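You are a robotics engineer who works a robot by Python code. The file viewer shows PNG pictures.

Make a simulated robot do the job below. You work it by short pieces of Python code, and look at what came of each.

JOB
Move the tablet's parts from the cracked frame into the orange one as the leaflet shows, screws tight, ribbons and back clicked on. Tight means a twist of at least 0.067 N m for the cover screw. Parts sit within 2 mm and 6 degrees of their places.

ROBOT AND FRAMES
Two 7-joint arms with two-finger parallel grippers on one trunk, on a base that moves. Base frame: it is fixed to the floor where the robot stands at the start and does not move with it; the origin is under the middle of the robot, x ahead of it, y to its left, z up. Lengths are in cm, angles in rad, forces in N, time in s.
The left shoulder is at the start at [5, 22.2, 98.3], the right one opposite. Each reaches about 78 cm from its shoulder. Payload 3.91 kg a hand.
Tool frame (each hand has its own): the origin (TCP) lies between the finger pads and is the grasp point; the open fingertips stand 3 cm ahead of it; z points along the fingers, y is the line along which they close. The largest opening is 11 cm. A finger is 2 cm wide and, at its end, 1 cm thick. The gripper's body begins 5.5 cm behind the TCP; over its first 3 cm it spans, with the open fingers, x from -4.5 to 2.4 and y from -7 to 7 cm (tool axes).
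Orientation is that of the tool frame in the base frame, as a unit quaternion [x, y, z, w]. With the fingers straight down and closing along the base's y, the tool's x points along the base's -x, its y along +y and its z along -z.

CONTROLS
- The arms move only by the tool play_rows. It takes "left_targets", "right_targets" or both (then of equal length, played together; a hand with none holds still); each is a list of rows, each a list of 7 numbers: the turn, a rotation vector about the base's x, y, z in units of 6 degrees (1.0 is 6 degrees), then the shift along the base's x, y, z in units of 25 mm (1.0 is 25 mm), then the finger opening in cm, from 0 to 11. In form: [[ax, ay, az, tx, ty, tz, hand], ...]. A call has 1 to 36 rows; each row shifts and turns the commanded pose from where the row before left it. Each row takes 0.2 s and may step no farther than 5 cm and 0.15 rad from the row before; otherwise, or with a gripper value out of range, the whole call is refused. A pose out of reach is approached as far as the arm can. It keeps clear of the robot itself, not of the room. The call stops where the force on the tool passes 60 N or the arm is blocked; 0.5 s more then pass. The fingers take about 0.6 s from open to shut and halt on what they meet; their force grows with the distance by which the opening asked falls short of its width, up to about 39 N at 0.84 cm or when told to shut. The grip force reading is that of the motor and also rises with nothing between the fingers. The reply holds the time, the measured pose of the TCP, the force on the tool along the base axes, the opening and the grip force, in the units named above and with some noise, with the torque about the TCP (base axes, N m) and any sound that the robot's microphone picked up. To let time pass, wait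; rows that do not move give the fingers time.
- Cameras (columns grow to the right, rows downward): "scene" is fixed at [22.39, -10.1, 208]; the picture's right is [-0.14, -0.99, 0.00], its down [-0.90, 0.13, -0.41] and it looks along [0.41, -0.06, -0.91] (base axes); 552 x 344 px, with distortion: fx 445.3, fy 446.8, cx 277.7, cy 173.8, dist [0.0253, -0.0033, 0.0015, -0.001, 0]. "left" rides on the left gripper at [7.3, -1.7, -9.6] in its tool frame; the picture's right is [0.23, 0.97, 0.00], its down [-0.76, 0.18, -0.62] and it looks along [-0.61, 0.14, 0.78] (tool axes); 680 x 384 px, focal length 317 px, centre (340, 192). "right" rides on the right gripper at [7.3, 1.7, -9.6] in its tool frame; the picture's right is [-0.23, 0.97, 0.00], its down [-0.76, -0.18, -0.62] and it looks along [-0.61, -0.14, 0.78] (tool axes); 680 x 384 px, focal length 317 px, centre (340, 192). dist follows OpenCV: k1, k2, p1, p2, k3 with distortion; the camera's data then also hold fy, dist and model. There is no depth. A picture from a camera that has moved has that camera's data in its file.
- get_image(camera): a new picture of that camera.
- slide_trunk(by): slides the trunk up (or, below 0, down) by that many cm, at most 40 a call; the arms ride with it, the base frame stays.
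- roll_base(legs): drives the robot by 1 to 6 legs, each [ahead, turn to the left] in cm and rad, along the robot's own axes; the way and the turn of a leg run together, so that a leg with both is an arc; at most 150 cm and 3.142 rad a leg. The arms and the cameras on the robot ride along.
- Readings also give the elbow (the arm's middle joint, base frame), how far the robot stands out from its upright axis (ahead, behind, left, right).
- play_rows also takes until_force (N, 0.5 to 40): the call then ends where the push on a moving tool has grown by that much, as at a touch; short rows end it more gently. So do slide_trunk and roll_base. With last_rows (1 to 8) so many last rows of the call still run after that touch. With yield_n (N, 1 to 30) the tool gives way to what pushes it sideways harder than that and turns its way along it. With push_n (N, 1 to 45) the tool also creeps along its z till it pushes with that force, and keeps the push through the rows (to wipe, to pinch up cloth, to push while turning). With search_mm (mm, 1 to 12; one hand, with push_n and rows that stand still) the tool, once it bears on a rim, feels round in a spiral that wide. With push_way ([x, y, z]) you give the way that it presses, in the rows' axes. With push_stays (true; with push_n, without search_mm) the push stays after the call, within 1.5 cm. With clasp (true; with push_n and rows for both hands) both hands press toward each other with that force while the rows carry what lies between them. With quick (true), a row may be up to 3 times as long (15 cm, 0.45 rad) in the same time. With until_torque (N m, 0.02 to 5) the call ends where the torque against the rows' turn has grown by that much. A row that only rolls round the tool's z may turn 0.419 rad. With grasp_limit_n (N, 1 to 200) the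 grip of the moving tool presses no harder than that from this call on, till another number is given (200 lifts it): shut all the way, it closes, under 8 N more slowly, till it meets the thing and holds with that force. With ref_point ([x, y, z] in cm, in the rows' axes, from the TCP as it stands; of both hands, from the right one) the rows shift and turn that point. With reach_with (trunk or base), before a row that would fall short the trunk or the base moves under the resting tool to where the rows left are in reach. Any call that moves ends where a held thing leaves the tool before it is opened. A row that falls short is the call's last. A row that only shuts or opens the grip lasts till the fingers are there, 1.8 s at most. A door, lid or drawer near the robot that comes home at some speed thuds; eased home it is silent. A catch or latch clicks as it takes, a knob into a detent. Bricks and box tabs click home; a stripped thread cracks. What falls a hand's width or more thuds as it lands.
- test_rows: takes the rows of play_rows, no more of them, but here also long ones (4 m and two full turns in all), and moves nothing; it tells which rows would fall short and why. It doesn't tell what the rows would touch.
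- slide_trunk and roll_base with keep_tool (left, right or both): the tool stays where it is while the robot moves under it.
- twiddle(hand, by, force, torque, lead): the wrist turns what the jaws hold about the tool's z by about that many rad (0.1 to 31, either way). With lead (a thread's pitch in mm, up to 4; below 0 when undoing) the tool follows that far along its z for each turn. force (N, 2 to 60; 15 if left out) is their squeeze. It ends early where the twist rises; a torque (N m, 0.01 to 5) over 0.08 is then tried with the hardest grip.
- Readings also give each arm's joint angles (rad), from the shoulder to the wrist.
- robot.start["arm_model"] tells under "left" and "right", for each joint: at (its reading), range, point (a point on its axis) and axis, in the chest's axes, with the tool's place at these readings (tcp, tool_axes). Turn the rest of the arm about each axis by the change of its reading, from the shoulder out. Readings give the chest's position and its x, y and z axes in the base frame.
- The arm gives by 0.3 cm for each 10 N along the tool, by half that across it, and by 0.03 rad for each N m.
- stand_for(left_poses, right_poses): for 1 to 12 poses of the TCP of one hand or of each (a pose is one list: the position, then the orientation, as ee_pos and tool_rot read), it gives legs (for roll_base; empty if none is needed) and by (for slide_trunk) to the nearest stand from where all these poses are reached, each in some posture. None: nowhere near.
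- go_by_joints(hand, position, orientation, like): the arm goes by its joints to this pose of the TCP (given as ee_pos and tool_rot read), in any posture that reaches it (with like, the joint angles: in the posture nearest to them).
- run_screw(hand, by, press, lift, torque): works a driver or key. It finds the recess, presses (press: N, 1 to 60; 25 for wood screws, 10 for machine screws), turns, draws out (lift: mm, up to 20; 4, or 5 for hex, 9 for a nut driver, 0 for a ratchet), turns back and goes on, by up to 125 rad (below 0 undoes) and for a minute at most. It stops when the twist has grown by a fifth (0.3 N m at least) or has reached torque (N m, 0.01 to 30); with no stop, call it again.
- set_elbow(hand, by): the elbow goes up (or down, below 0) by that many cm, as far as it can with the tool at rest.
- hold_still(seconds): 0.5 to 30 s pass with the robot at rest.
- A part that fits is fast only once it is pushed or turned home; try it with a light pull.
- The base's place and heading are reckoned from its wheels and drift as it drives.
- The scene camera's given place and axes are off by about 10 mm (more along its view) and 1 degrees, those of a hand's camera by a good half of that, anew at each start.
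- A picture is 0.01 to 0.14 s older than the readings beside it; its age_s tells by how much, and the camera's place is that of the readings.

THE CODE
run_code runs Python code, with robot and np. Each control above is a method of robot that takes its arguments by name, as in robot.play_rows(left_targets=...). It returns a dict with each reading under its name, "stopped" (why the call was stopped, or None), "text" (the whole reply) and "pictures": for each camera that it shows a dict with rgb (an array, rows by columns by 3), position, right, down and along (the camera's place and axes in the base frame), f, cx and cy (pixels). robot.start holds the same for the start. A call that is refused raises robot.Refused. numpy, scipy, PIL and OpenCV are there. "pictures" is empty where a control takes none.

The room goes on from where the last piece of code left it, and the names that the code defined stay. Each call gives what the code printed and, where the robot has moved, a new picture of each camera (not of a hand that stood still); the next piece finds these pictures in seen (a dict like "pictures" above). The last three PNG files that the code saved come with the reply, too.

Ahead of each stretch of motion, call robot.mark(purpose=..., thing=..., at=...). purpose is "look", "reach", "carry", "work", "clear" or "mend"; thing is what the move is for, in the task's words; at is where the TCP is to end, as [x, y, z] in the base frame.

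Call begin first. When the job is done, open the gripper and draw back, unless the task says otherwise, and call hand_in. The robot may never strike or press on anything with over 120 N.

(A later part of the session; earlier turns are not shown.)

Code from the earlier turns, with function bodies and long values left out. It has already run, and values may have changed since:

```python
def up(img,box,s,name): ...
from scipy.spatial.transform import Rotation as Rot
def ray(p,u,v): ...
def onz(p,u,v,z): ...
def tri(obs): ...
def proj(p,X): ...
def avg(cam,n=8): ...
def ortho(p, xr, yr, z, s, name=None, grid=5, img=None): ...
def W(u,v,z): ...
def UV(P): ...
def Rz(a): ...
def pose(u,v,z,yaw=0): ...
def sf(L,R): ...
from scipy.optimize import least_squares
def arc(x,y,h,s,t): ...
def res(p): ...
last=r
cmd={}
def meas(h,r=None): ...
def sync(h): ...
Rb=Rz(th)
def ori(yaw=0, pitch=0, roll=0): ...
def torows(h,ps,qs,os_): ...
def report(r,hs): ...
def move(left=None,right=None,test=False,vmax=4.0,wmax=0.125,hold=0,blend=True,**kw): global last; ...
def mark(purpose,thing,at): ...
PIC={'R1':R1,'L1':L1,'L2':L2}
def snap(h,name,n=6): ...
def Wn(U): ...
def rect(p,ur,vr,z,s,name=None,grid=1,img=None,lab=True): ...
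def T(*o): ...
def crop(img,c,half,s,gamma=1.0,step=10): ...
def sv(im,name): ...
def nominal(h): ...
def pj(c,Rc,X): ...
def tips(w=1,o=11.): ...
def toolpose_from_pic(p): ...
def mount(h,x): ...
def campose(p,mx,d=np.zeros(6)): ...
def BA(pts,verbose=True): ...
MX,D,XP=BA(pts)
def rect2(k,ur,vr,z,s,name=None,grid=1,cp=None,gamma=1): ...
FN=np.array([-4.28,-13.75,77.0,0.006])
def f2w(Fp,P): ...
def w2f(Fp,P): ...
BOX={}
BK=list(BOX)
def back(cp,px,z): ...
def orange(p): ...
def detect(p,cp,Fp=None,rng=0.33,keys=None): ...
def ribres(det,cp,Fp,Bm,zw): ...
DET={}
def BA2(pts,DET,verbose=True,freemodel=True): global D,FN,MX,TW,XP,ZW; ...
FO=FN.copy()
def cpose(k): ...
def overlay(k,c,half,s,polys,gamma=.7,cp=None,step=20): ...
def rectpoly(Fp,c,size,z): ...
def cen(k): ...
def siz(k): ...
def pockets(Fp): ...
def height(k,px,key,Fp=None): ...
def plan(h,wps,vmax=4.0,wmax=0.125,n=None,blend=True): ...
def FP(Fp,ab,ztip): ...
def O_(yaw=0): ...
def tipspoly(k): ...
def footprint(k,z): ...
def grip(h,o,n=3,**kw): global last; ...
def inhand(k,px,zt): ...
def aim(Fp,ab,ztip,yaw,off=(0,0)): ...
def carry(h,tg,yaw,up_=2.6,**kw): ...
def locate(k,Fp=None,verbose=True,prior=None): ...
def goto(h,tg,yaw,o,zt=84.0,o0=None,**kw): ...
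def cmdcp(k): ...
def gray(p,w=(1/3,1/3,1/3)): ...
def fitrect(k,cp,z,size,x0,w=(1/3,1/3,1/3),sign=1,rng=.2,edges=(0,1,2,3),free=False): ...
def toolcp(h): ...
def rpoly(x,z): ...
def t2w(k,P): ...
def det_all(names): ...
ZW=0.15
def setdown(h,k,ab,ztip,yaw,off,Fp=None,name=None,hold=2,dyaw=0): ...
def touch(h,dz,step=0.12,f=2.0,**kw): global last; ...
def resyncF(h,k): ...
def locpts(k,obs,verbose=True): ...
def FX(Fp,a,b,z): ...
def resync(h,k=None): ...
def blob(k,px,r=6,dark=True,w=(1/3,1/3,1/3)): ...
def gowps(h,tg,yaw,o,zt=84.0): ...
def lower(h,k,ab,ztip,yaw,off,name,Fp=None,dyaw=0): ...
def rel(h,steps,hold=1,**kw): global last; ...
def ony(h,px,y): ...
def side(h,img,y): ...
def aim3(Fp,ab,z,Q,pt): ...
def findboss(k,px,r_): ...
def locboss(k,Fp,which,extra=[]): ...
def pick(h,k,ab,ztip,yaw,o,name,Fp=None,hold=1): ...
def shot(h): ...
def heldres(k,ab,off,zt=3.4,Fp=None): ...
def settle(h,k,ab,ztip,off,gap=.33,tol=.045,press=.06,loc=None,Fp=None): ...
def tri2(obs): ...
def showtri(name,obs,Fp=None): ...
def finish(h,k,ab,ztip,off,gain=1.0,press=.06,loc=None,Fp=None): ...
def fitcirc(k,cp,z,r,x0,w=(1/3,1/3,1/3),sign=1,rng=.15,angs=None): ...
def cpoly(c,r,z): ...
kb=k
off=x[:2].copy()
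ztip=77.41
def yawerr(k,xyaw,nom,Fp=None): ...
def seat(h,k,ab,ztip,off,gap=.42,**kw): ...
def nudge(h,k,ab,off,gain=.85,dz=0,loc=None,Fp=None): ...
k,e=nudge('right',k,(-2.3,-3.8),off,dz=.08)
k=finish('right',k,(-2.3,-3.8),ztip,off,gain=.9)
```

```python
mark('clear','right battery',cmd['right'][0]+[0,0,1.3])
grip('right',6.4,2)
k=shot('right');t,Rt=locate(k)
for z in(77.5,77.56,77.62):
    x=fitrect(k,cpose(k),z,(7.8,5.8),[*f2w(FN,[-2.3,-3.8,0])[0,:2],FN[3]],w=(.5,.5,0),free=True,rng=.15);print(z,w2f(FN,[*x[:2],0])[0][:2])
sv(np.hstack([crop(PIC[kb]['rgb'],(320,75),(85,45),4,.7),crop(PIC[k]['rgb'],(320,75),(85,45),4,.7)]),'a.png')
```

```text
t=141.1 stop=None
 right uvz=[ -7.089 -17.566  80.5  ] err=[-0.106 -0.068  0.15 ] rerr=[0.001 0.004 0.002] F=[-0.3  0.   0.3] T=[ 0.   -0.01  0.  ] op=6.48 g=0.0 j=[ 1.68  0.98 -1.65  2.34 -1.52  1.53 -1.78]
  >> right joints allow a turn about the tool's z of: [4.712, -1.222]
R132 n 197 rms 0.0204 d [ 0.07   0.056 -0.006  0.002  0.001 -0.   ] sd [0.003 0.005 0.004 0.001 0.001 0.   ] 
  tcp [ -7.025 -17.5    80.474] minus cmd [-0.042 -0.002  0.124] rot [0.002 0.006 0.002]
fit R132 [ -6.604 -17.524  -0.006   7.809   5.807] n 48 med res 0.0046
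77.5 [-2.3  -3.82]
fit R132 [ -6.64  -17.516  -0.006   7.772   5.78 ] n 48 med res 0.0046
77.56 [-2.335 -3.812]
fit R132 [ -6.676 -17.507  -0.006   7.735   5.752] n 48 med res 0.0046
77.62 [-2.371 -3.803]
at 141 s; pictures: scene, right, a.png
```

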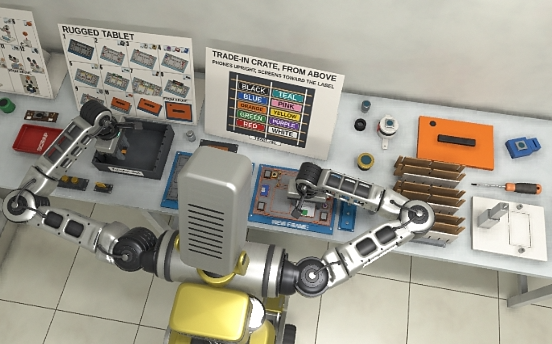

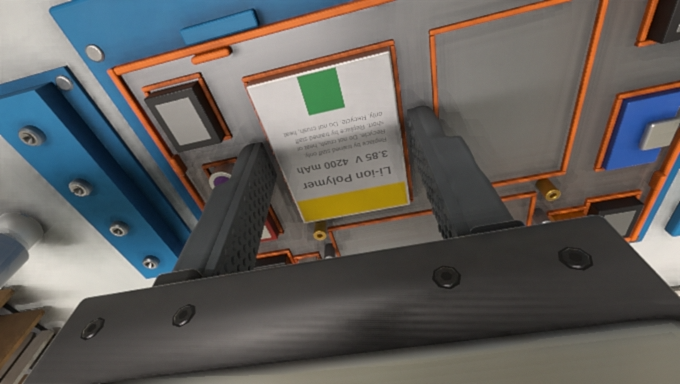

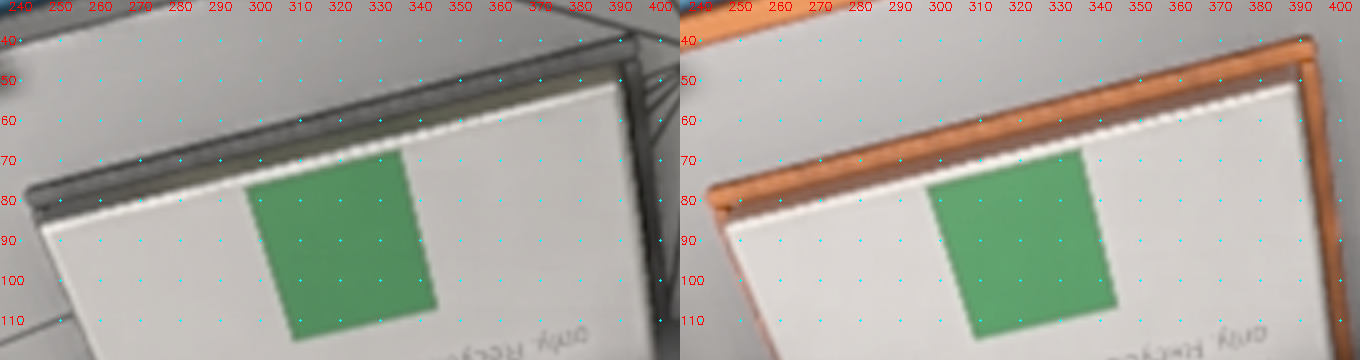

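```python
tg=FP(FO,(-2.3,3.85),77.38)
w=gowps('right',tg,0,6.55,zt=83.2)
tt=move(right=w,test=True)
if 'every row' in tt['text']:
    mark('reach','left battery',tg)
    move(right=w,hold=1)
    k=shot('right');t,Rt=locboss(k,FO,[1,3])
    sv(overlay(k,(335,130),(190,125),4,pockets(FO)+footprint(k,77.3),.7),'a.png')
```

```text
13 every row is in reach
t=144.1 stop=None
 right uvz=[-6.575 18.193 80.47 ] err=[-0.163  0.047  0.09 ] rerr=[-0.002  0.002  0.004] F=[ 0.1 -0.8  0.3] T=[0.01 0.03 0.  ] op=6.54 g=0.1 j=[ 1.66 -0.31 -1.63  1.37 -1.47  1.51 -1.46]
  >> right joints allow a turn about the tool's z of: [4.538, -1.396]
[array([186.325, 245.336]), array([397.912, 219.242])]
R133 res px [ 0.8  3.  -0.7 -2.6] d [ 0.197 -0.06  -0.104 -0.014  0.     0.016] 
  tcp [-6.409 18.157 80.342] minus cmd [ 0.002  0.012 -0.038]
at 144 s; pictures: scene, right, a.png
```

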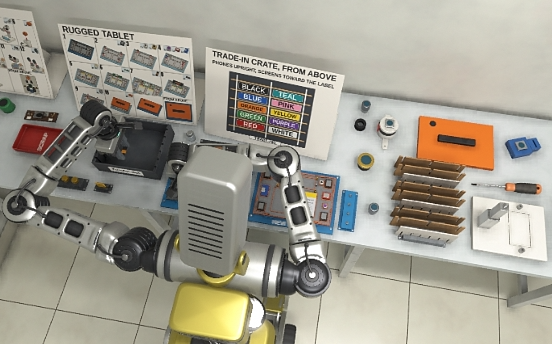

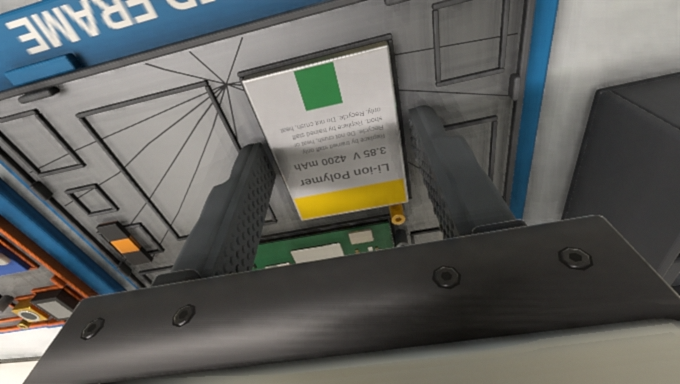

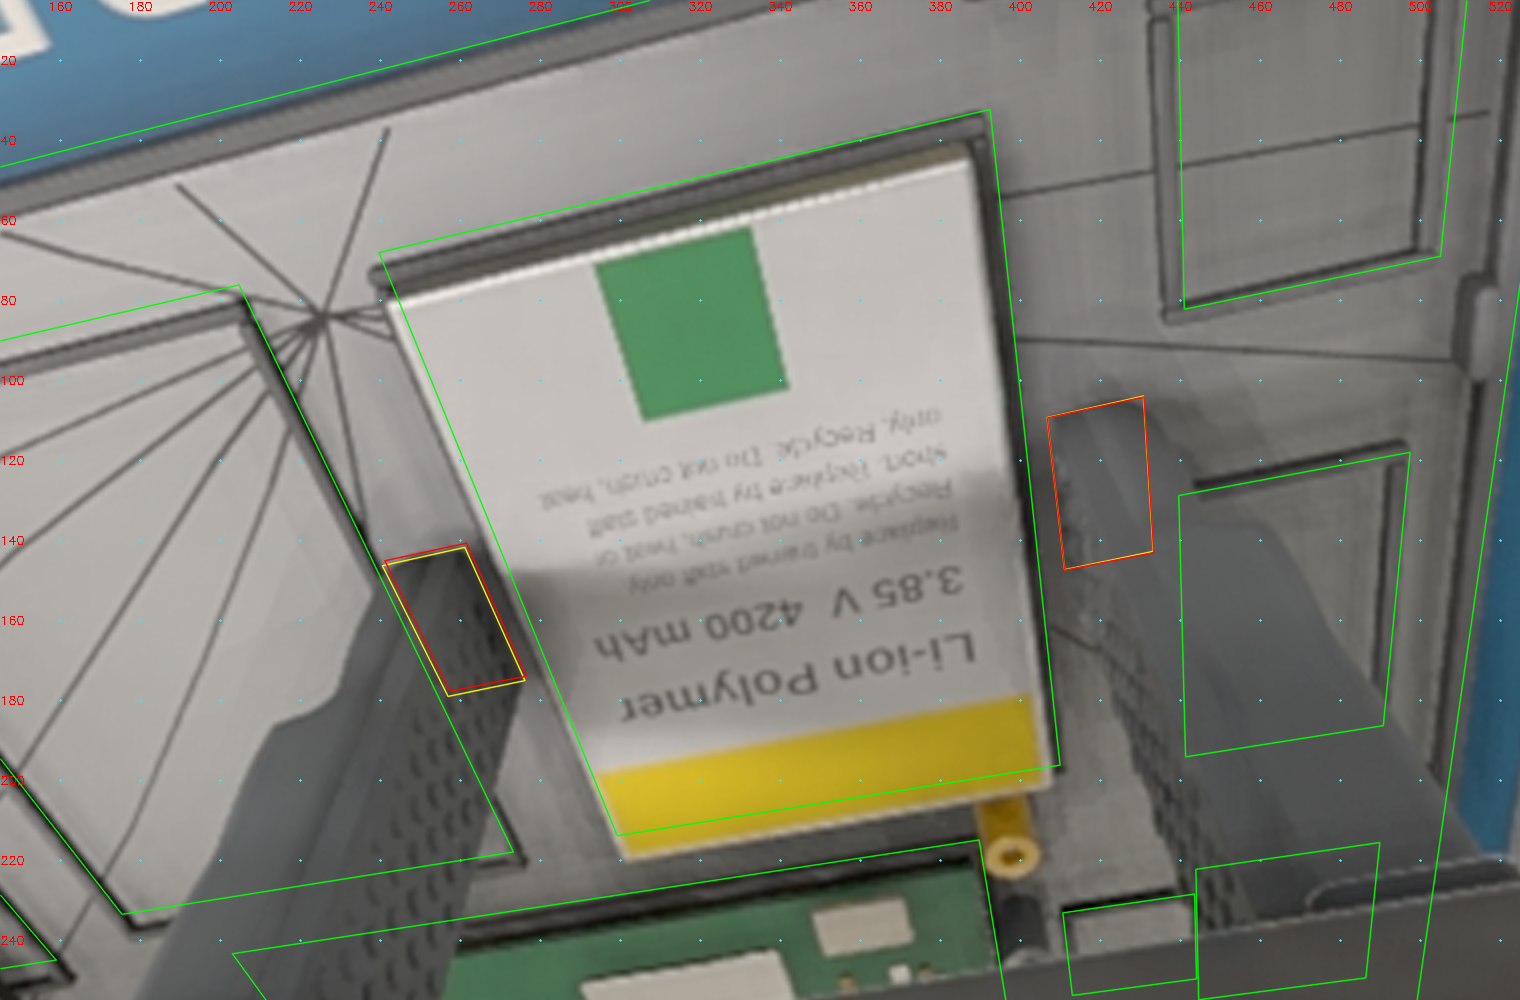

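```python
grip('right',5.35)
k=shot('right')
z=2.88
for it in range(3):
    x=fitrect(k,toolcp('right'),z,(7.8,5.8),[-.18,0,0],w=(.5,.5,0),free=True,rng=.2)
    z+=12.5*((7.81/x[3]+5.8/x[4])/2-1)
print('z',z);ZTB=z;off=x[:2].copy();ztip=77.51+z-3;xy=x[2]
mark('carry','left battery',aim(FN,(-2.3,3.8),ztip,0,off))
carry('right',aim(FN,(-2.3,3.8),ztip+1.0,0,off),0,up_=3.0,hold=1)
k=shot('right');t,Rt=locate(k)
x=fitrect(k,toolcp('right'),ZTB,(7.8,5.8),[*off,0],w=(.5,.5,0),free=True,rng=.12)
print(heldres(k,np.array([-2.3,3.8]),off),'yaw',yawerr(k,x[2],0))
```

```text
t=145.1 stop=None
 right uvz=[-6.553 18.19  80.46 ] err=[-0.141  0.044  0.08 ] rerr=[-0.002  0.002  0.004] F=[-0.7  0.7 -0.5] T=[ 0.    0.05 -0.02] op=5.76 g=15.6 j=[ 1.66 -0.31 -1.63  1.37 -1.47  1.51 -1.46]
  >> right joints allow a turn about the tool's z of: [4.538, -1.396]
fit R134 [-0.242 -0.027  0.005  7.835  5.796] n 48 med res 0.0055
fit R134 [-0.232 -0.025  0.005  7.825  5.789] n 48 med res 0.0055
fit R134 [-0.233 -0.025  0.005  7.825  5.789] n 48 med res 0.0055
z 2.86421023518074
t=147.3 stop=stopped in row 9 (right hand): the held thing left the tool; the commanded pose is now the measured one
 right uvz=[-6.906 -2.932 83.5  ] err=[-0.111  6.946  2.126] rerr=[ 0.009 -0.003  0.002] F=[-0.2  0.   0.6] T=[ 0.05 -0.04 -0.01] op=5.31 g=0.1 j=[ 1.72  0.42 -1.58  2.12 -1.43  1.54 -1.44]
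  >> right joints allow a turn about the tool's z of: [5.411, -1.571]
  >> stopped in row 9 (right hand): the held thing left the tool; the commanded pose is now the measured one
R135 n 288 rms 0.0248 d [-0.032  0.218  0.067 -0.001 -0.001  0.004] sd [0.006 0.004 0.011 0.    0.001 0.   ] 
  tcp [-6.972 -2.734 83.563] minus cmd [-0.066  0.197  0.063] rot [-0.002 -0.     0.003]
fit R135 [-0.213 -0.012 -0.015  7.619  5.801] n 19 med res 0.0099
(array([-0.206,  7.168]), np.float64(80.56339101698309)) yaw 0.020130884827963325
at 147 s; pictures: scene, right
```

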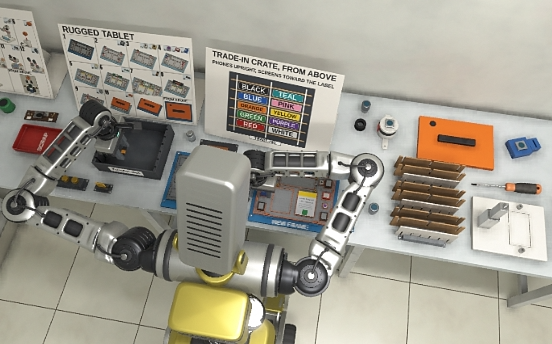

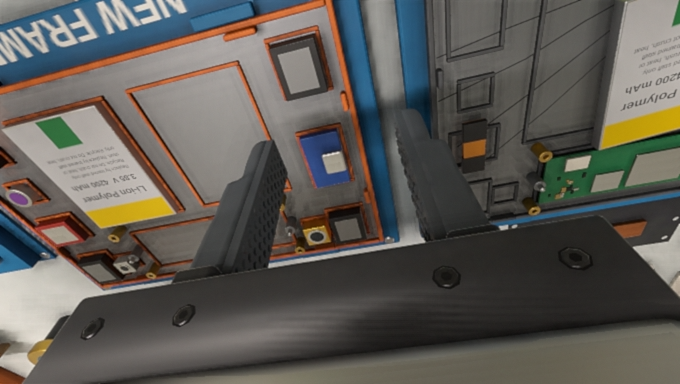

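```python
kk=k
print(last['text'])
sv(overlay(k,(570,115),(110,115),5,pockets(FO),.7),'a.png')
for z in(77.51,77.71): print(z,w2f(FO,back(cpose(k),[(601,147),(627,3),(679,128)],z))[:,:2].ravel())
```

```text
clock: 147.3
left_ee_pos: [89.07, 29.86, 88.76]
left_tool_rot: [-0.588, 0.809, 0.0, 0.002]
left_wrist_force: [0.8, 0.7, -0.3]
left_torque: [-0.03, 0.01, -0.01]
left_opening: 3.33
left_grasp_force: 15.3
left_joint angles: [2.182, 1.422, -1.934, 1.929, -1.405, 1.766, -1.075]
left_elbow: [67.88, 48.64, 102.0]
right_ee_pos: [71.53, -9.7, 83.5]
right_tool_rot: [0.155, 0.988, 0.004, 0.002]
right_wrist_force: [-0.2, 0.1, 0.6]
right_torque: [0.04, -0.05, -0.01]
right_opening: 5.31
right_grasp_force: 0.1
right_joint angles: [1.716, 0.417, -1.576, 2.115, -1.433, 1.541, -1.44]
right_elbow: [64.28, -37.77, 103.19]
right joints allow a turn about the tool's z of: [5.411, -1.571]
trunk travel left (down, up): [-22.7, 25.5]
robot x, y, heading: [43.39, 2.91, -0.305]
stands out: [41.8, 29.3, 57.5, 37.7]
chest position: [42.79, 2.95, 98.87]
chest axes: [[0.9539, -0.3001, 0.0002], [0.3001, 0.9539, 0.0004], [-0.0003, -0.0003, 1.0]]
stopped in row 9 (right hand): the held thing left the tool; the commanded pose is now the measured one
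77.51 [ 2.764 -2.67  -4.84  -3.577  2.471  1.24 ]
77.71 [ 2.602 -2.833 -4.905 -3.729  2.312  1.027]
at 147 s; pictures: a.png
```

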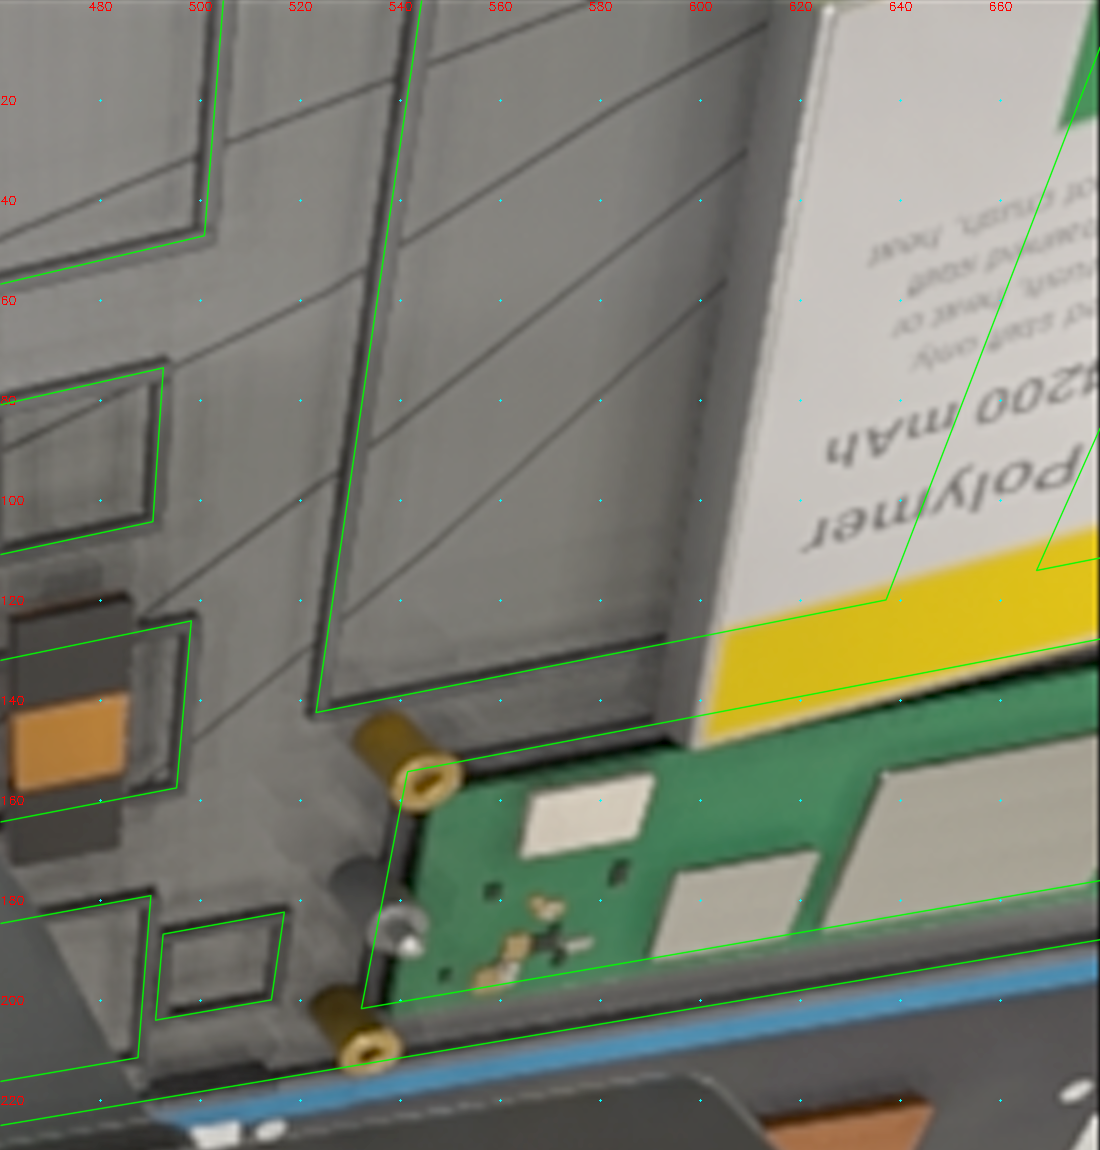

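```python
resync('right',kk);cmd['right']=(cmd['right'][0],meas('right')[1])
tg=FP(FO,(-1.45,-.3),79.2)
mark('mend','left battery',FP(FO,(-1.45,-.3),77.43))
move(right=[(FP(FO,(-1.7,-3.5),80.5),O_(.09),7.6,3.5),(tg,None,7.6,1.6)],hold=1)
k=shot('right');t,Rt=locboss(k,FO,[3])
x=fitrect(k,cpose(k),77.71,(7.8,5.8),[*f2w(FO,[-1.54,-.29,0])[0,:2],.085],w=(.5,.5,0),free=True,rng=.35)
x=fitrect(k,cpose(k),77.71,(7.8,5.8),x[:3],w=(.5,.5,0),free=True,rng=.2);print(w2f(FO,[*x[:2],0]))
sv(overlay(k,(335,130),(190,125),4,pockets(FO)+footprint(k,77.3)+[(rpoly(x,77.71),(0,0,255))],.7),'a.png')
```

```text
t=149.2 stop=None
 right uvz=[-5.659 13.731 82.42 ] err=[-0.075 -0.26   0.22 ] rerr=[-0.002 -0.009 -0.007] F=[ 0.8  0.6 -0.6] T=[-0.01 -0.   -0.03] op=7.59 g=0.1 j=[ 1.7  -0.16 -1.58  1.53 -1.45  1.55 -1.53]
  >> right joints allow a turn about the tool's z of: [4.712, -1.396]
[array([459.083, 180.78 ])]
R136 res px [ 0.3 -0.4] d [-0.311  0.357 -0.129  0.     0.001  0.002] 
  tcp [-5.979 14.117 82.225] minus cmd [-0.396  0.126  0.025]
fit R136 [-5.928 14.13   0.108  7.77   5.759] n 48 med res 0.0058
fit R136 [-5.928 14.13   0.108  7.77   5.759] n 48 med res 0.0059
[[ -1.795  -0.163 -77.005]]
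at 149 s; pictures: scene, right, a.png
```

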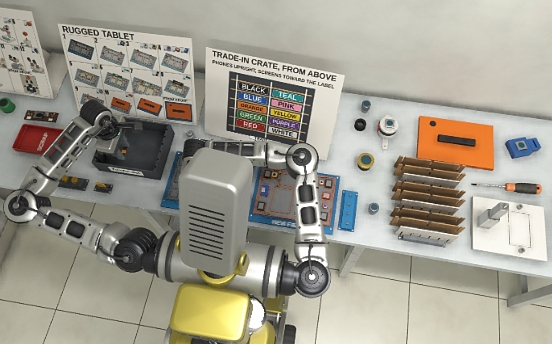

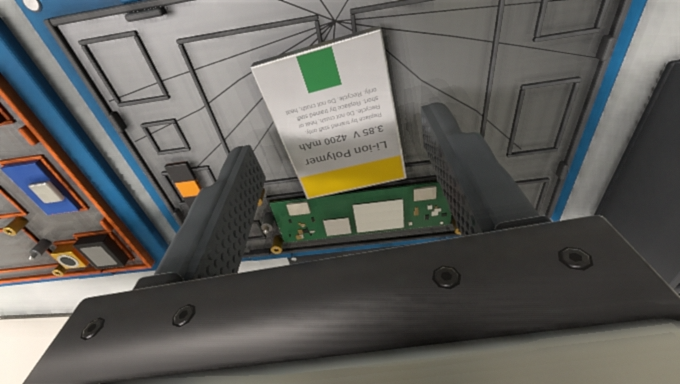

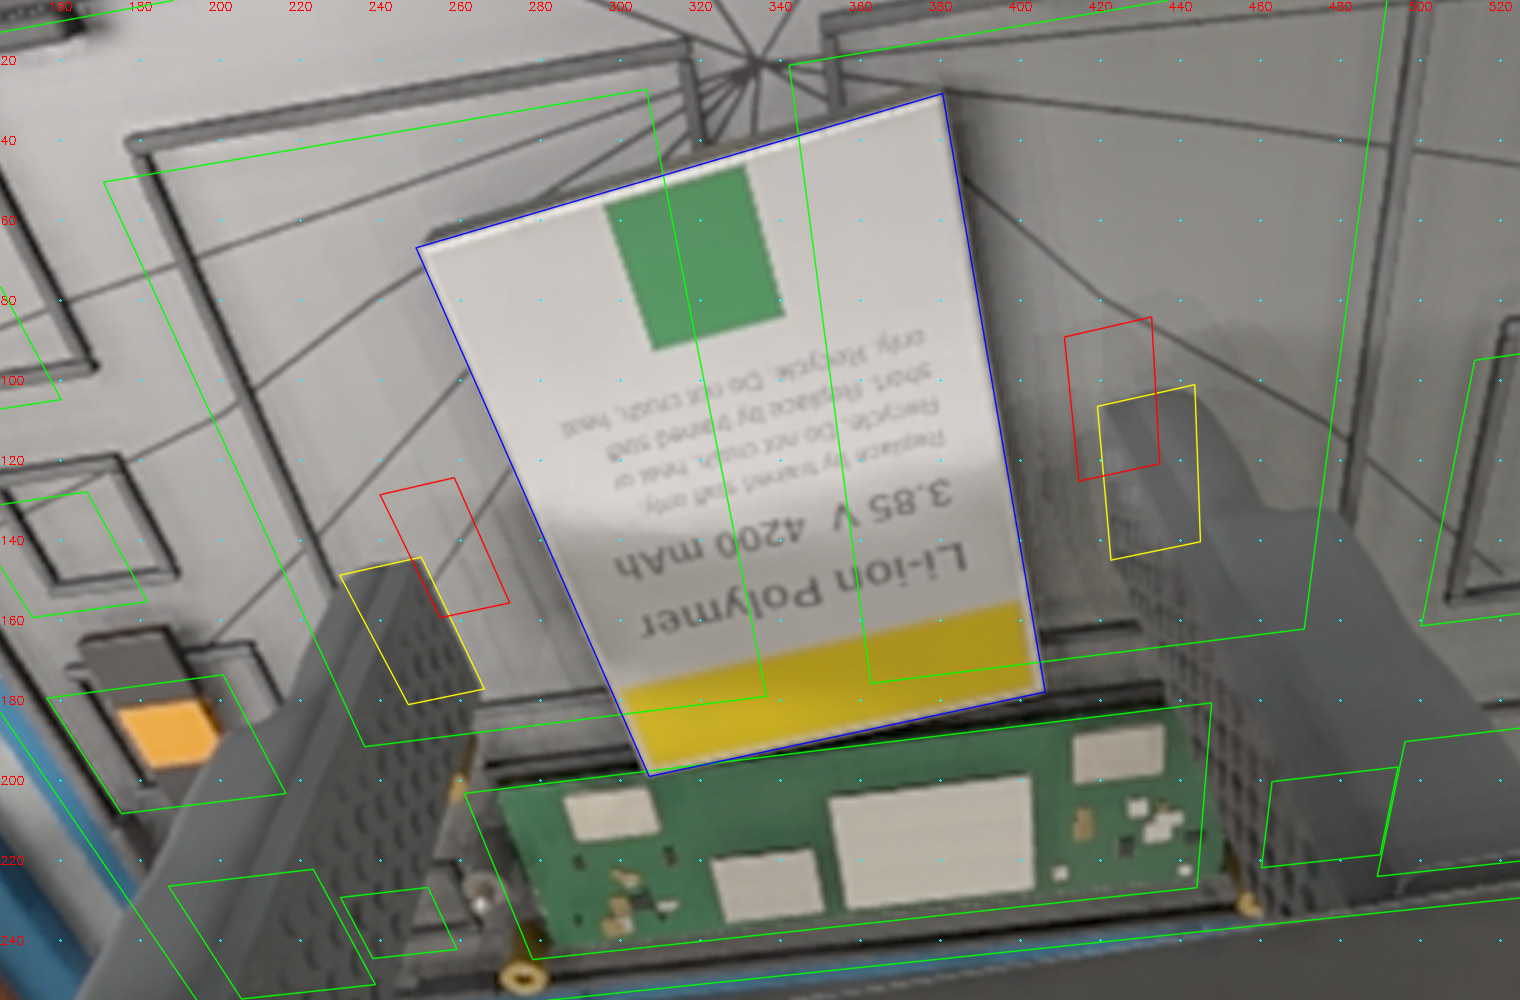

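```python
D.pop(k,None);t,Rt=locate(k)
x=fitrect(k,cpose(k),77.71,(7.8,5.8),[*(t[:2]+[.05,.01]),.106],w=(.5,.5,0),free=True,rng=.2);c=w2f(FO,[*x[:2],0])[0][:2];print(c)
resync('right',k)
yb=x[2]-FN[3]
tg=FP(FO,c+[-.1,0],77.43)
move(right=[(tg+[0,0,1.0],O_(yb),6.8,.9),(tg,None,None,.6)],hold=1)
grip('right',5.28)
k=shot('right');t,Rt=locate(k)
z=2.72
for it in range(3):
    x=fitrect(k,toolcp('right'),z,(7.8,5.8),[-.1,0,0],w=(.5,.5,0),free=True,rng=.2)
    z+=12.5*((7.81/x[3]+5.8/x[4])/2-1)
print('z',z);ZTB=z;off=x[:2].copy();ztip=77.51+z-3
sv(overlay(k,(335,130),(190,125),3,pockets(FO),.7),'a.png')
```

```text
R136 n 53 rms 0.0195 d [ 0.003 -0.036 -0.064 -0.003  0.002  0.001] sd [0.029 0.039 0.046 0.001 0.002 0.001] 
  tcp [-5.665 13.724 82.289] minus cmd [-0.081 -0.267  0.089] rot [-0.006 -0.005 -0.006]
fit R136 [-5.584 13.711  0.107  7.801  5.789] n 48 med res 0.0055
[-1.449 -0.58 ]
t=150.4 stop=None
 right uvz=[-5.498 13.687 80.48 ] err=[ 0.186 -0.024  0.05 ] rerr=[-0.004 -0.003  0.001] F=[-0.2 -0.1  0.5] T=[0.01 0.01 0.02] op=6.81 g=0.0 j=[ 1.67 -0.16 -1.61  1.53 -1.47  1.52 -1.56]
  >> right joints allow a turn about the tool's z of: [4.712, -1.396]
t=151.3 stop=None
 right uvz=[-5.495 13.678 80.46 ] err=[ 0.189 -0.033  0.03 ] rerr=[-0.004 -0.003  0.001] F=[-0.   0.1  0.1] T=[ 0.03 -0.    0.  ] op=5.72 g=19.3 j=[ 1.67 -0.16 -1.61  1.53 -1.47  1.52 -1.56]
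  >> right joints allow a turn about the tool's z of: [4.712, -1.396]
few ribs 0
R137 n 0 rms None d [0. 0. 0. 0. 0. 0.] sd None 
  tcp [-5.511 13.721 80.436] minus cmd [0.173 0.01  0.006] rot [-0.003 -0.001 -0.001]
fit R137 [-0.045 -0.042  0.     7.871  5.824] n 48 med res 0.0074
fit R137 [-0.002 -0.031  0.     7.824  5.789] n 48 med res 0.0074
fit R137 [-0.003 -0.031  0.     7.824  5.789] n 48 med res 0.0074
z 2.647534586578705
at 151 s; pictures: scene, right, a.png
```

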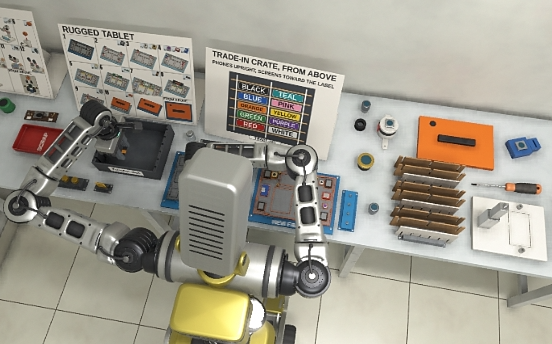

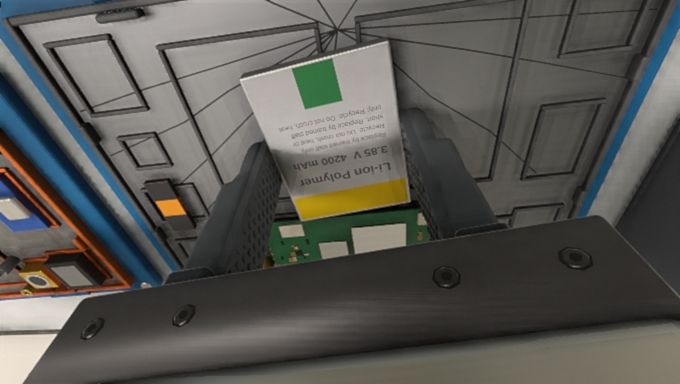

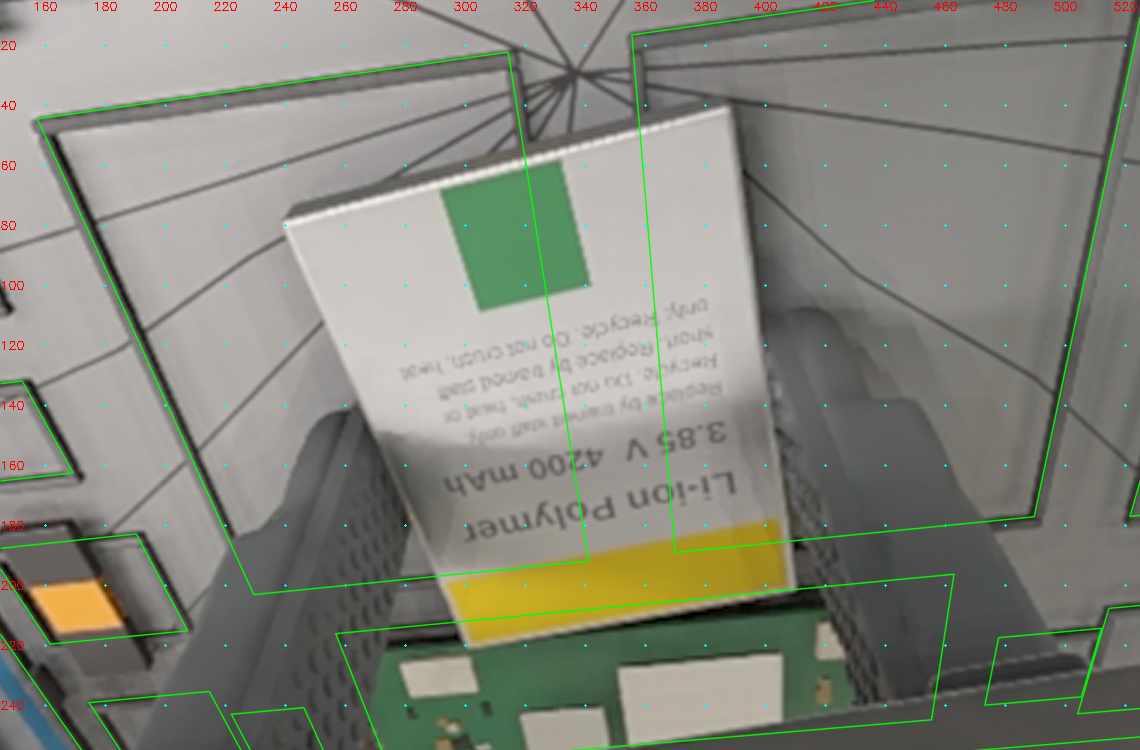

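```python
def carry(h,tg,yaw,up_=2.6,sp=1.0,**kw):
    p0=cmd[h][0];d=tg-p0;d[2]=0;e=d/np.linalg.norm(d);zt=max(p0[2],tg[2]-.7)+up_;Z=np.array([0,0,1.])
    a=p0+Z*1.0;b=p0+e*2.5;b[2]=zt;c=tg-e*2.5;c[2]=zt;dd=tg+Z*.8
    return move(**{h:[(a,None,None,1.0*sp),(b,None,None,2.3*sp),(c,O_(yaw),None,3.8*sp),(dd,None,None,2.0*sp),(tg,None,None,.9*sp)]},**kw)
off=np.array([-.03,-.035]);ztip=77.3
mark('carry','left battery',aim(FN,(-2.3,3.8),ztip,0,off))
r=carry('right',aim(FN,(-2.3,3.8),ztip+.95,0,off),0,up_=2.6,sp=.75,hold=1)
k=shot('right');t,Rt=locate(k)
x=fitrect(k,toolcp('right'),2.72,(7.8,5.8),[*off,0],w=(.5,.5,0),free=True,rng=.12)
print(heldres(k,np.array([-2.3,3.8]),off),'yaw',yawerr(k,x[2],0))
```

```text
t=154.4 stop=None
 right uvz=[-6.543 -9.847 81.15 ] err=[ 0.05   0.022 -0.1  ] rerr=[0.002 0.    0.002] F=[ 0.1 -0.7 -0.3] T=[ 0.04  0.01 -0.06] op=5.72 g=19.9 j=[ 1.68  0.67 -1.61  2.24 -1.5   1.53 -1.57]
  >> right joints allow a turn about the tool's z of: [4.538, -1.396]
R138 n 143 rms 0.0254 d [ 0.006  0.02   0.074  0.003 -0.001 -0.001] sd [0.005 0.011 0.01  0.001 0.001 0.   ] 
  tcp [-6.546 -9.791 81.212] minus cmd [ 0.047  0.078 -0.038] rot [ 0.005 -0.003 -0.001]
fit R138 [-0.039 -0.043 -0.002  7.849  5.823] n 48 med res 0.0062
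(array([0.055, 0.096]), np.float64(78.21222581909419)) yaw 0.001017329395450961
at 154 s; pictures: scene, right
```

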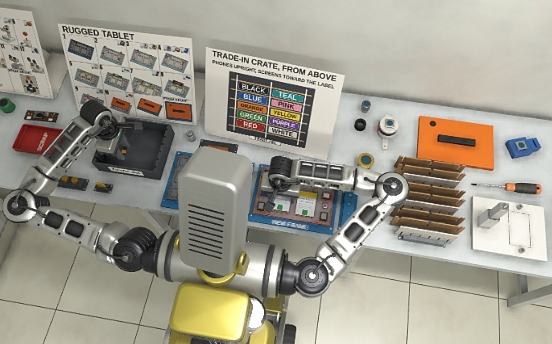

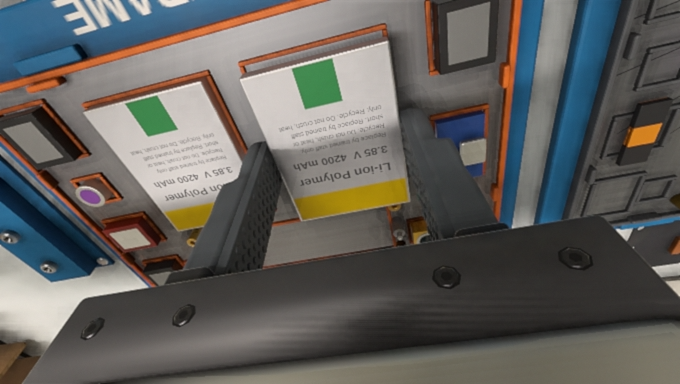

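```python
def locate(k,Fp=None,verbose=True):
    p=PIC[k];h=p['hand'];Bm=np.array([BOX[b] for b in BK]);d=np.zeros(6)
    t0,R0_=toolpose_from_pic(p);c,Rc=mount(h,MX[h])
    def cpd(d): Rt=Rot.from_rotvec(d[3:])*R0_;return t0+d[:3]+Rt.apply(c),Rt*Rc
    s=None
    for it in range(4):
        det=detect(p,cpd(d))
        if len(det)<8: print('few ribs',len(det));break
        if it>=2:
            rr=ribres(det,cpd(d),FN,Bm,ZW);det=det[np.abs(rr)<max(.03,3*np.median(np.abs(rr)))]
        s=least_squares(lambda x:np.r_[ribres(det,cpd(x),FN,Bm,ZW)*det[:,4]/.4,x[:3]/.09,x[3:]/.002],d,loss='soft_l1',f_scale=1.5);d=s.x
    D[k]=d;DET[k]=det
    t,Rt=tipspoly(k)
    if verbose and s is not None:
        print(k,'n',len(det),'rms',np.std(ribres(det,cpd(d),FN,Bm,ZW)).round(4),'d',d,'sd',np.sqrt(np.diag(np.linalg.inv(s.jac.T@s.jac)))[:3],'\n  tcp',t,'minus cmd',t-UV(p['cmd'][0]),'rot',(Rt*(Rb.inv()*p['cmd'][1]).inv()).as_rotvec().round(4))
    return t,Rt
locate(k);print(heldres(k,np.array([-2.3,3.8]),off))
def settle(h,k,ab,ztip,off,gap=.33,tol=.045,press=.06,loc=None,Fp=None):
    loc=loc or (lambda k:locate(k,verbose=False));ab=np.array(ab,float)
    e,z=heldres(k,ab,off,Fp=Fp);dz=max(0,z-(ztip+gap));g=.85
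    rel(h,[(-e[0]*g*a,-e[1]*g*a,-dz*b) for a,b in((.4,.15),(.35,.25),(.25,.25),(0,.2),(0,.15))],hold=1)
    k=shot(h);loc(k);e,z=heldres(k,ab,off,Fp=Fp);print(k,'off by',e,'tip above seat',round(z-ztip,3))
    if np.abs(e).max()>tol: resync(h,k);return k,False
    return finish(h,k,ab,ztip,off,gain=.6,press=press,loc=loc,Fp=Fp),True
k,ok=seat('right',k,(-2.3,3.8),ztip,off,gap=.38)
sv(overlay(k,(335,135),(110,105),5,pockets(FN),.7),'a.png')
```

```text
R138 n 114 rms 0.0116 d [ 0.003  0.023  0.081  0.003 -0.001 -0.001] sd [0.005 0.009 0.008] 
  tcp [-6.549 -9.788 81.22 ] minus cmd [ 0.044  0.081 -0.03 ] rot [ 0.005 -0.003 -0.001]
(array([0.053, 0.098]), np.float64(78.21985790539956))
t=155.7 stop=None
 right uvz=[-6.48  -9.911 80.68 ] err=[ 0.158  0.041 -0.03 ] rerr=[ 0.003 -0.004  0.   ] F=[-0.9  0.3 -0.5] T=[-0.03  0.01  0.02] op=5.72 g=19.6 j=[ 1.66  0.68 -1.62  2.24 -1.51  1.53 -1.57]
  >> right joints allow a turn about the tool's z of: [4.538, -1.396]
R139 off by [ 0.075 -0.059] tip above seat 0.407
t=157.0 stop=None
 right uvz=[-6.614 -9.953 80.31 ] err=[-0.003 -0.067  0.07 ] rerr=[0. 0. 0.] F=[0.4 0.  2. ] T=[-0.05  0.04  0.01] op=5.72 g=18.8 j=[ 1.66  0.67 -1.63  2.25 -1.52  1.52 -1.56]
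  >> right joints allow a turn about the tool's z of: [4.538, -1.396]
R140 DOWN off by [-0.048 -0.004] tip above seat 0.068
at 157 s; pictures: scene, right, a.png
```

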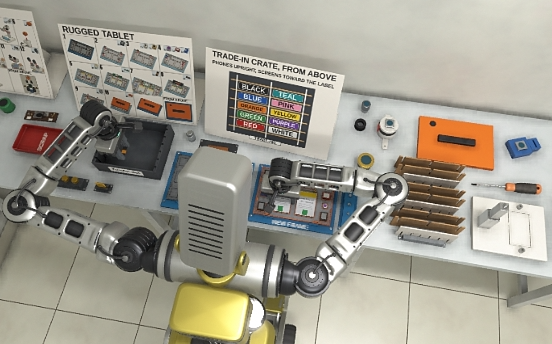

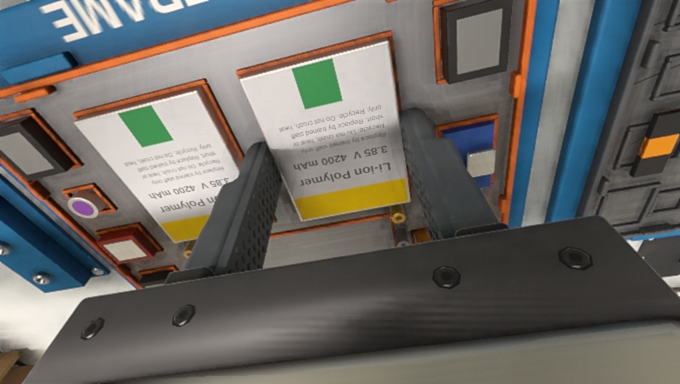

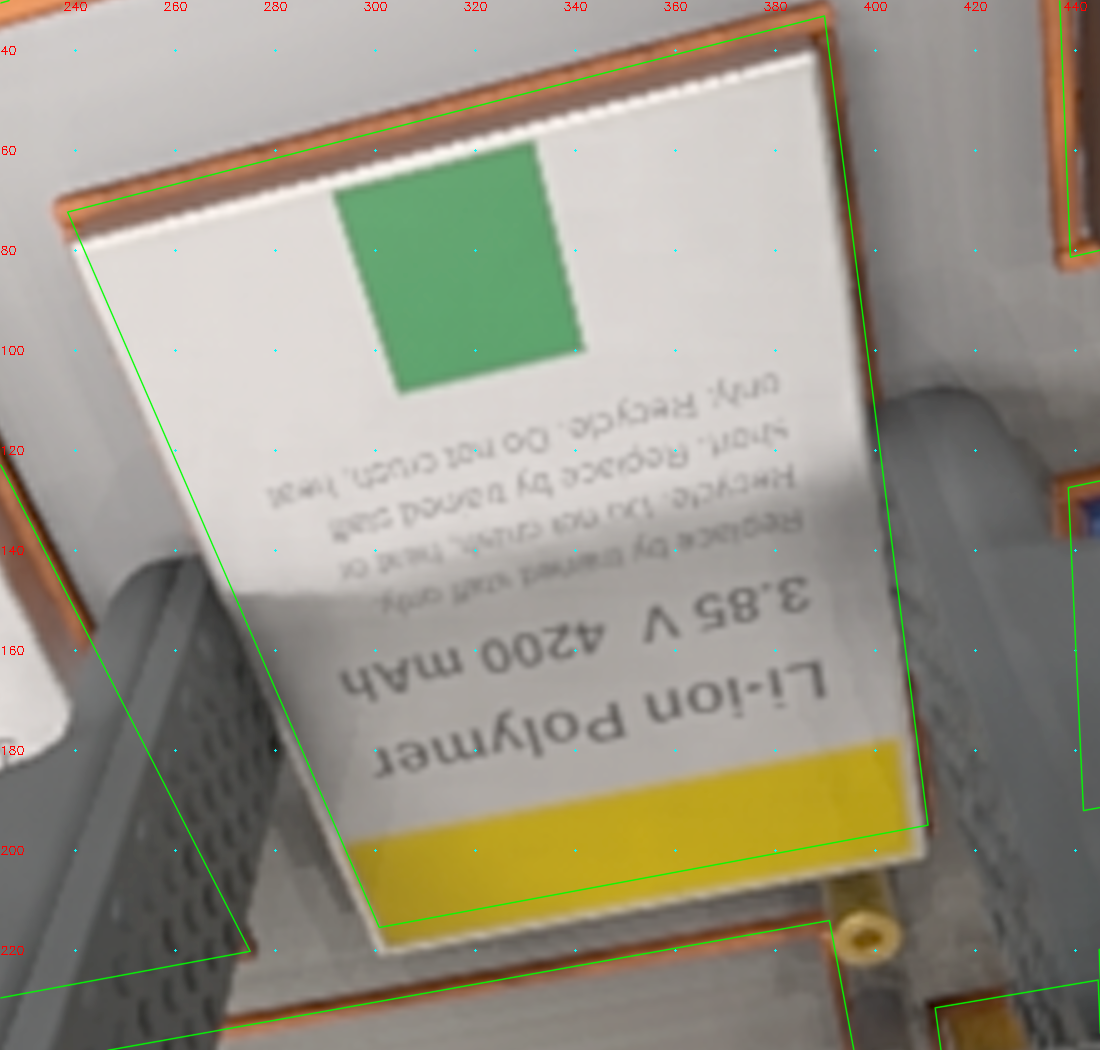

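```python
mark('clear','left battery',cmd['right'][0]+[0,0,1.3])
kpre=k
grip('right',6.4,2)
k=shot('right');t,Rt=locate(k)
for z in(77.5,77.6,77.7):
    x=fitrect(k,cpose(k),z,(7.8,5.8),[*f2w(FN,[-2.3,3.8,0])[0,:2],FN[3]],w=(.5,.5,0),free=True,rng=.2);print(z,w2f(FN,[*x[:2],0])[0][:2])
sv(np.hstack([crop(PIC[kpre]['rgb'],(320,125),(95,105),4,.7),crop(PIC[k]['rgb'],(320,125),(95,105),4,.7)]),'a.png')
```

```text
t=157.8 stop=None
 right uvz=[-6.532 -9.948 80.22 ] err=[ 0.079 -0.062 -0.02 ] rerr=[0. 0. 0.] F=[-0.1 -0.7  0.5] T=[0.05 0.03 0.  ] op=6.42 g=0.0 j=[ 1.66  0.67 -1.63  2.25 -1.53  1.52 -1.56]
  >> right joints allow a turn about the tool's z of: [4.538, -1.396]
R141 n 156 rms 0.0147 d [-0.082  0.022 -0.084  0.003 -0.005  0.001] sd [0.003 0.005 0.006] 
  tcp [-6.669 -9.878 80.141] minus cmd [-0.059  0.008 -0.099] rot [ 0.004 -0.005  0.001]
fit R141 [-6.547 -9.894 -0.005  7.831  5.802] n 48 med res 0.0047
77.5 [-2.283  3.811]
fit R141 [-6.606 -9.879 -0.005  7.766  5.754] n 48 med res 0.0047
77.6 [-2.343  3.825]
fit R141 [-6.666 -9.864 -0.005  7.702  5.707] n 48 med res 0.0047
77.7 [-2.403  3.839]
at 158 s; pictures: scene, right, a.png
```

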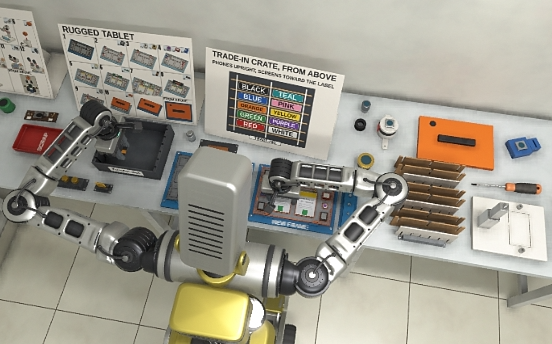

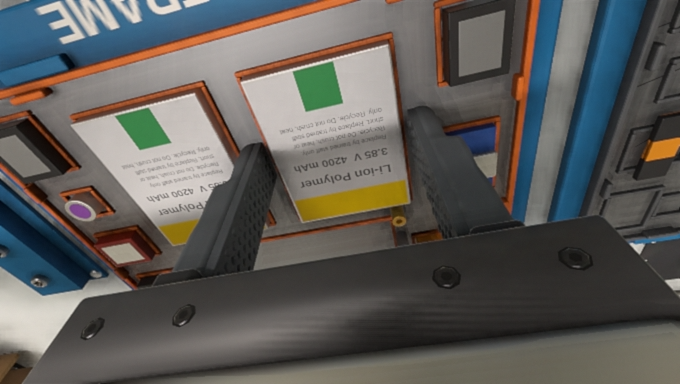

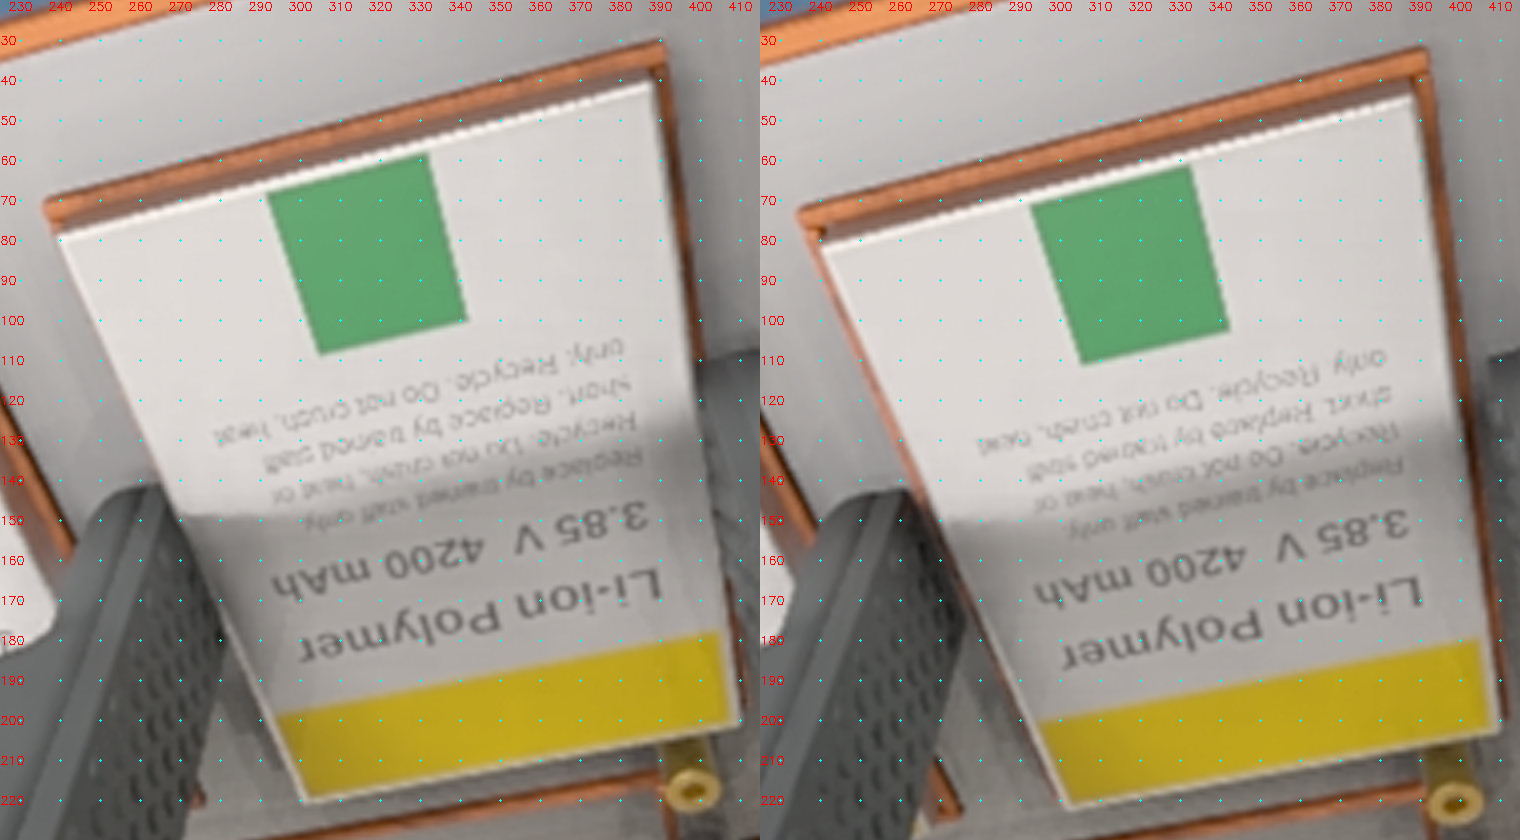

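```python
KEEP=k
sv(np.hstack([crop(PIC['L15']['rgb'],(560,125),(90,95),5,.6),crop(PIC['R17']['rgb'],(300,62),(60,62),7,.6)[:868].repeat(1,0) if False else np.pad(crop(PIC['R17']['rgb'],(305,62),(50,62),7,.6),((0,82),(0,0),(0,0)))]),'a.png')
sv(np.hstack([crop(PIC['R136']['rgb'],(360,212),(95,40),7,.6)]),'b.png')
sv(np.hstack([crop(PIC['R123']['rgb'],(385,62),(55,62),7,.6),crop(PIC['L108']['rgb'],(285,62),(55,62),7,.6)]),'c.png')
```

```text
at 158 s; pictures: a.png, b.png, c.png
```

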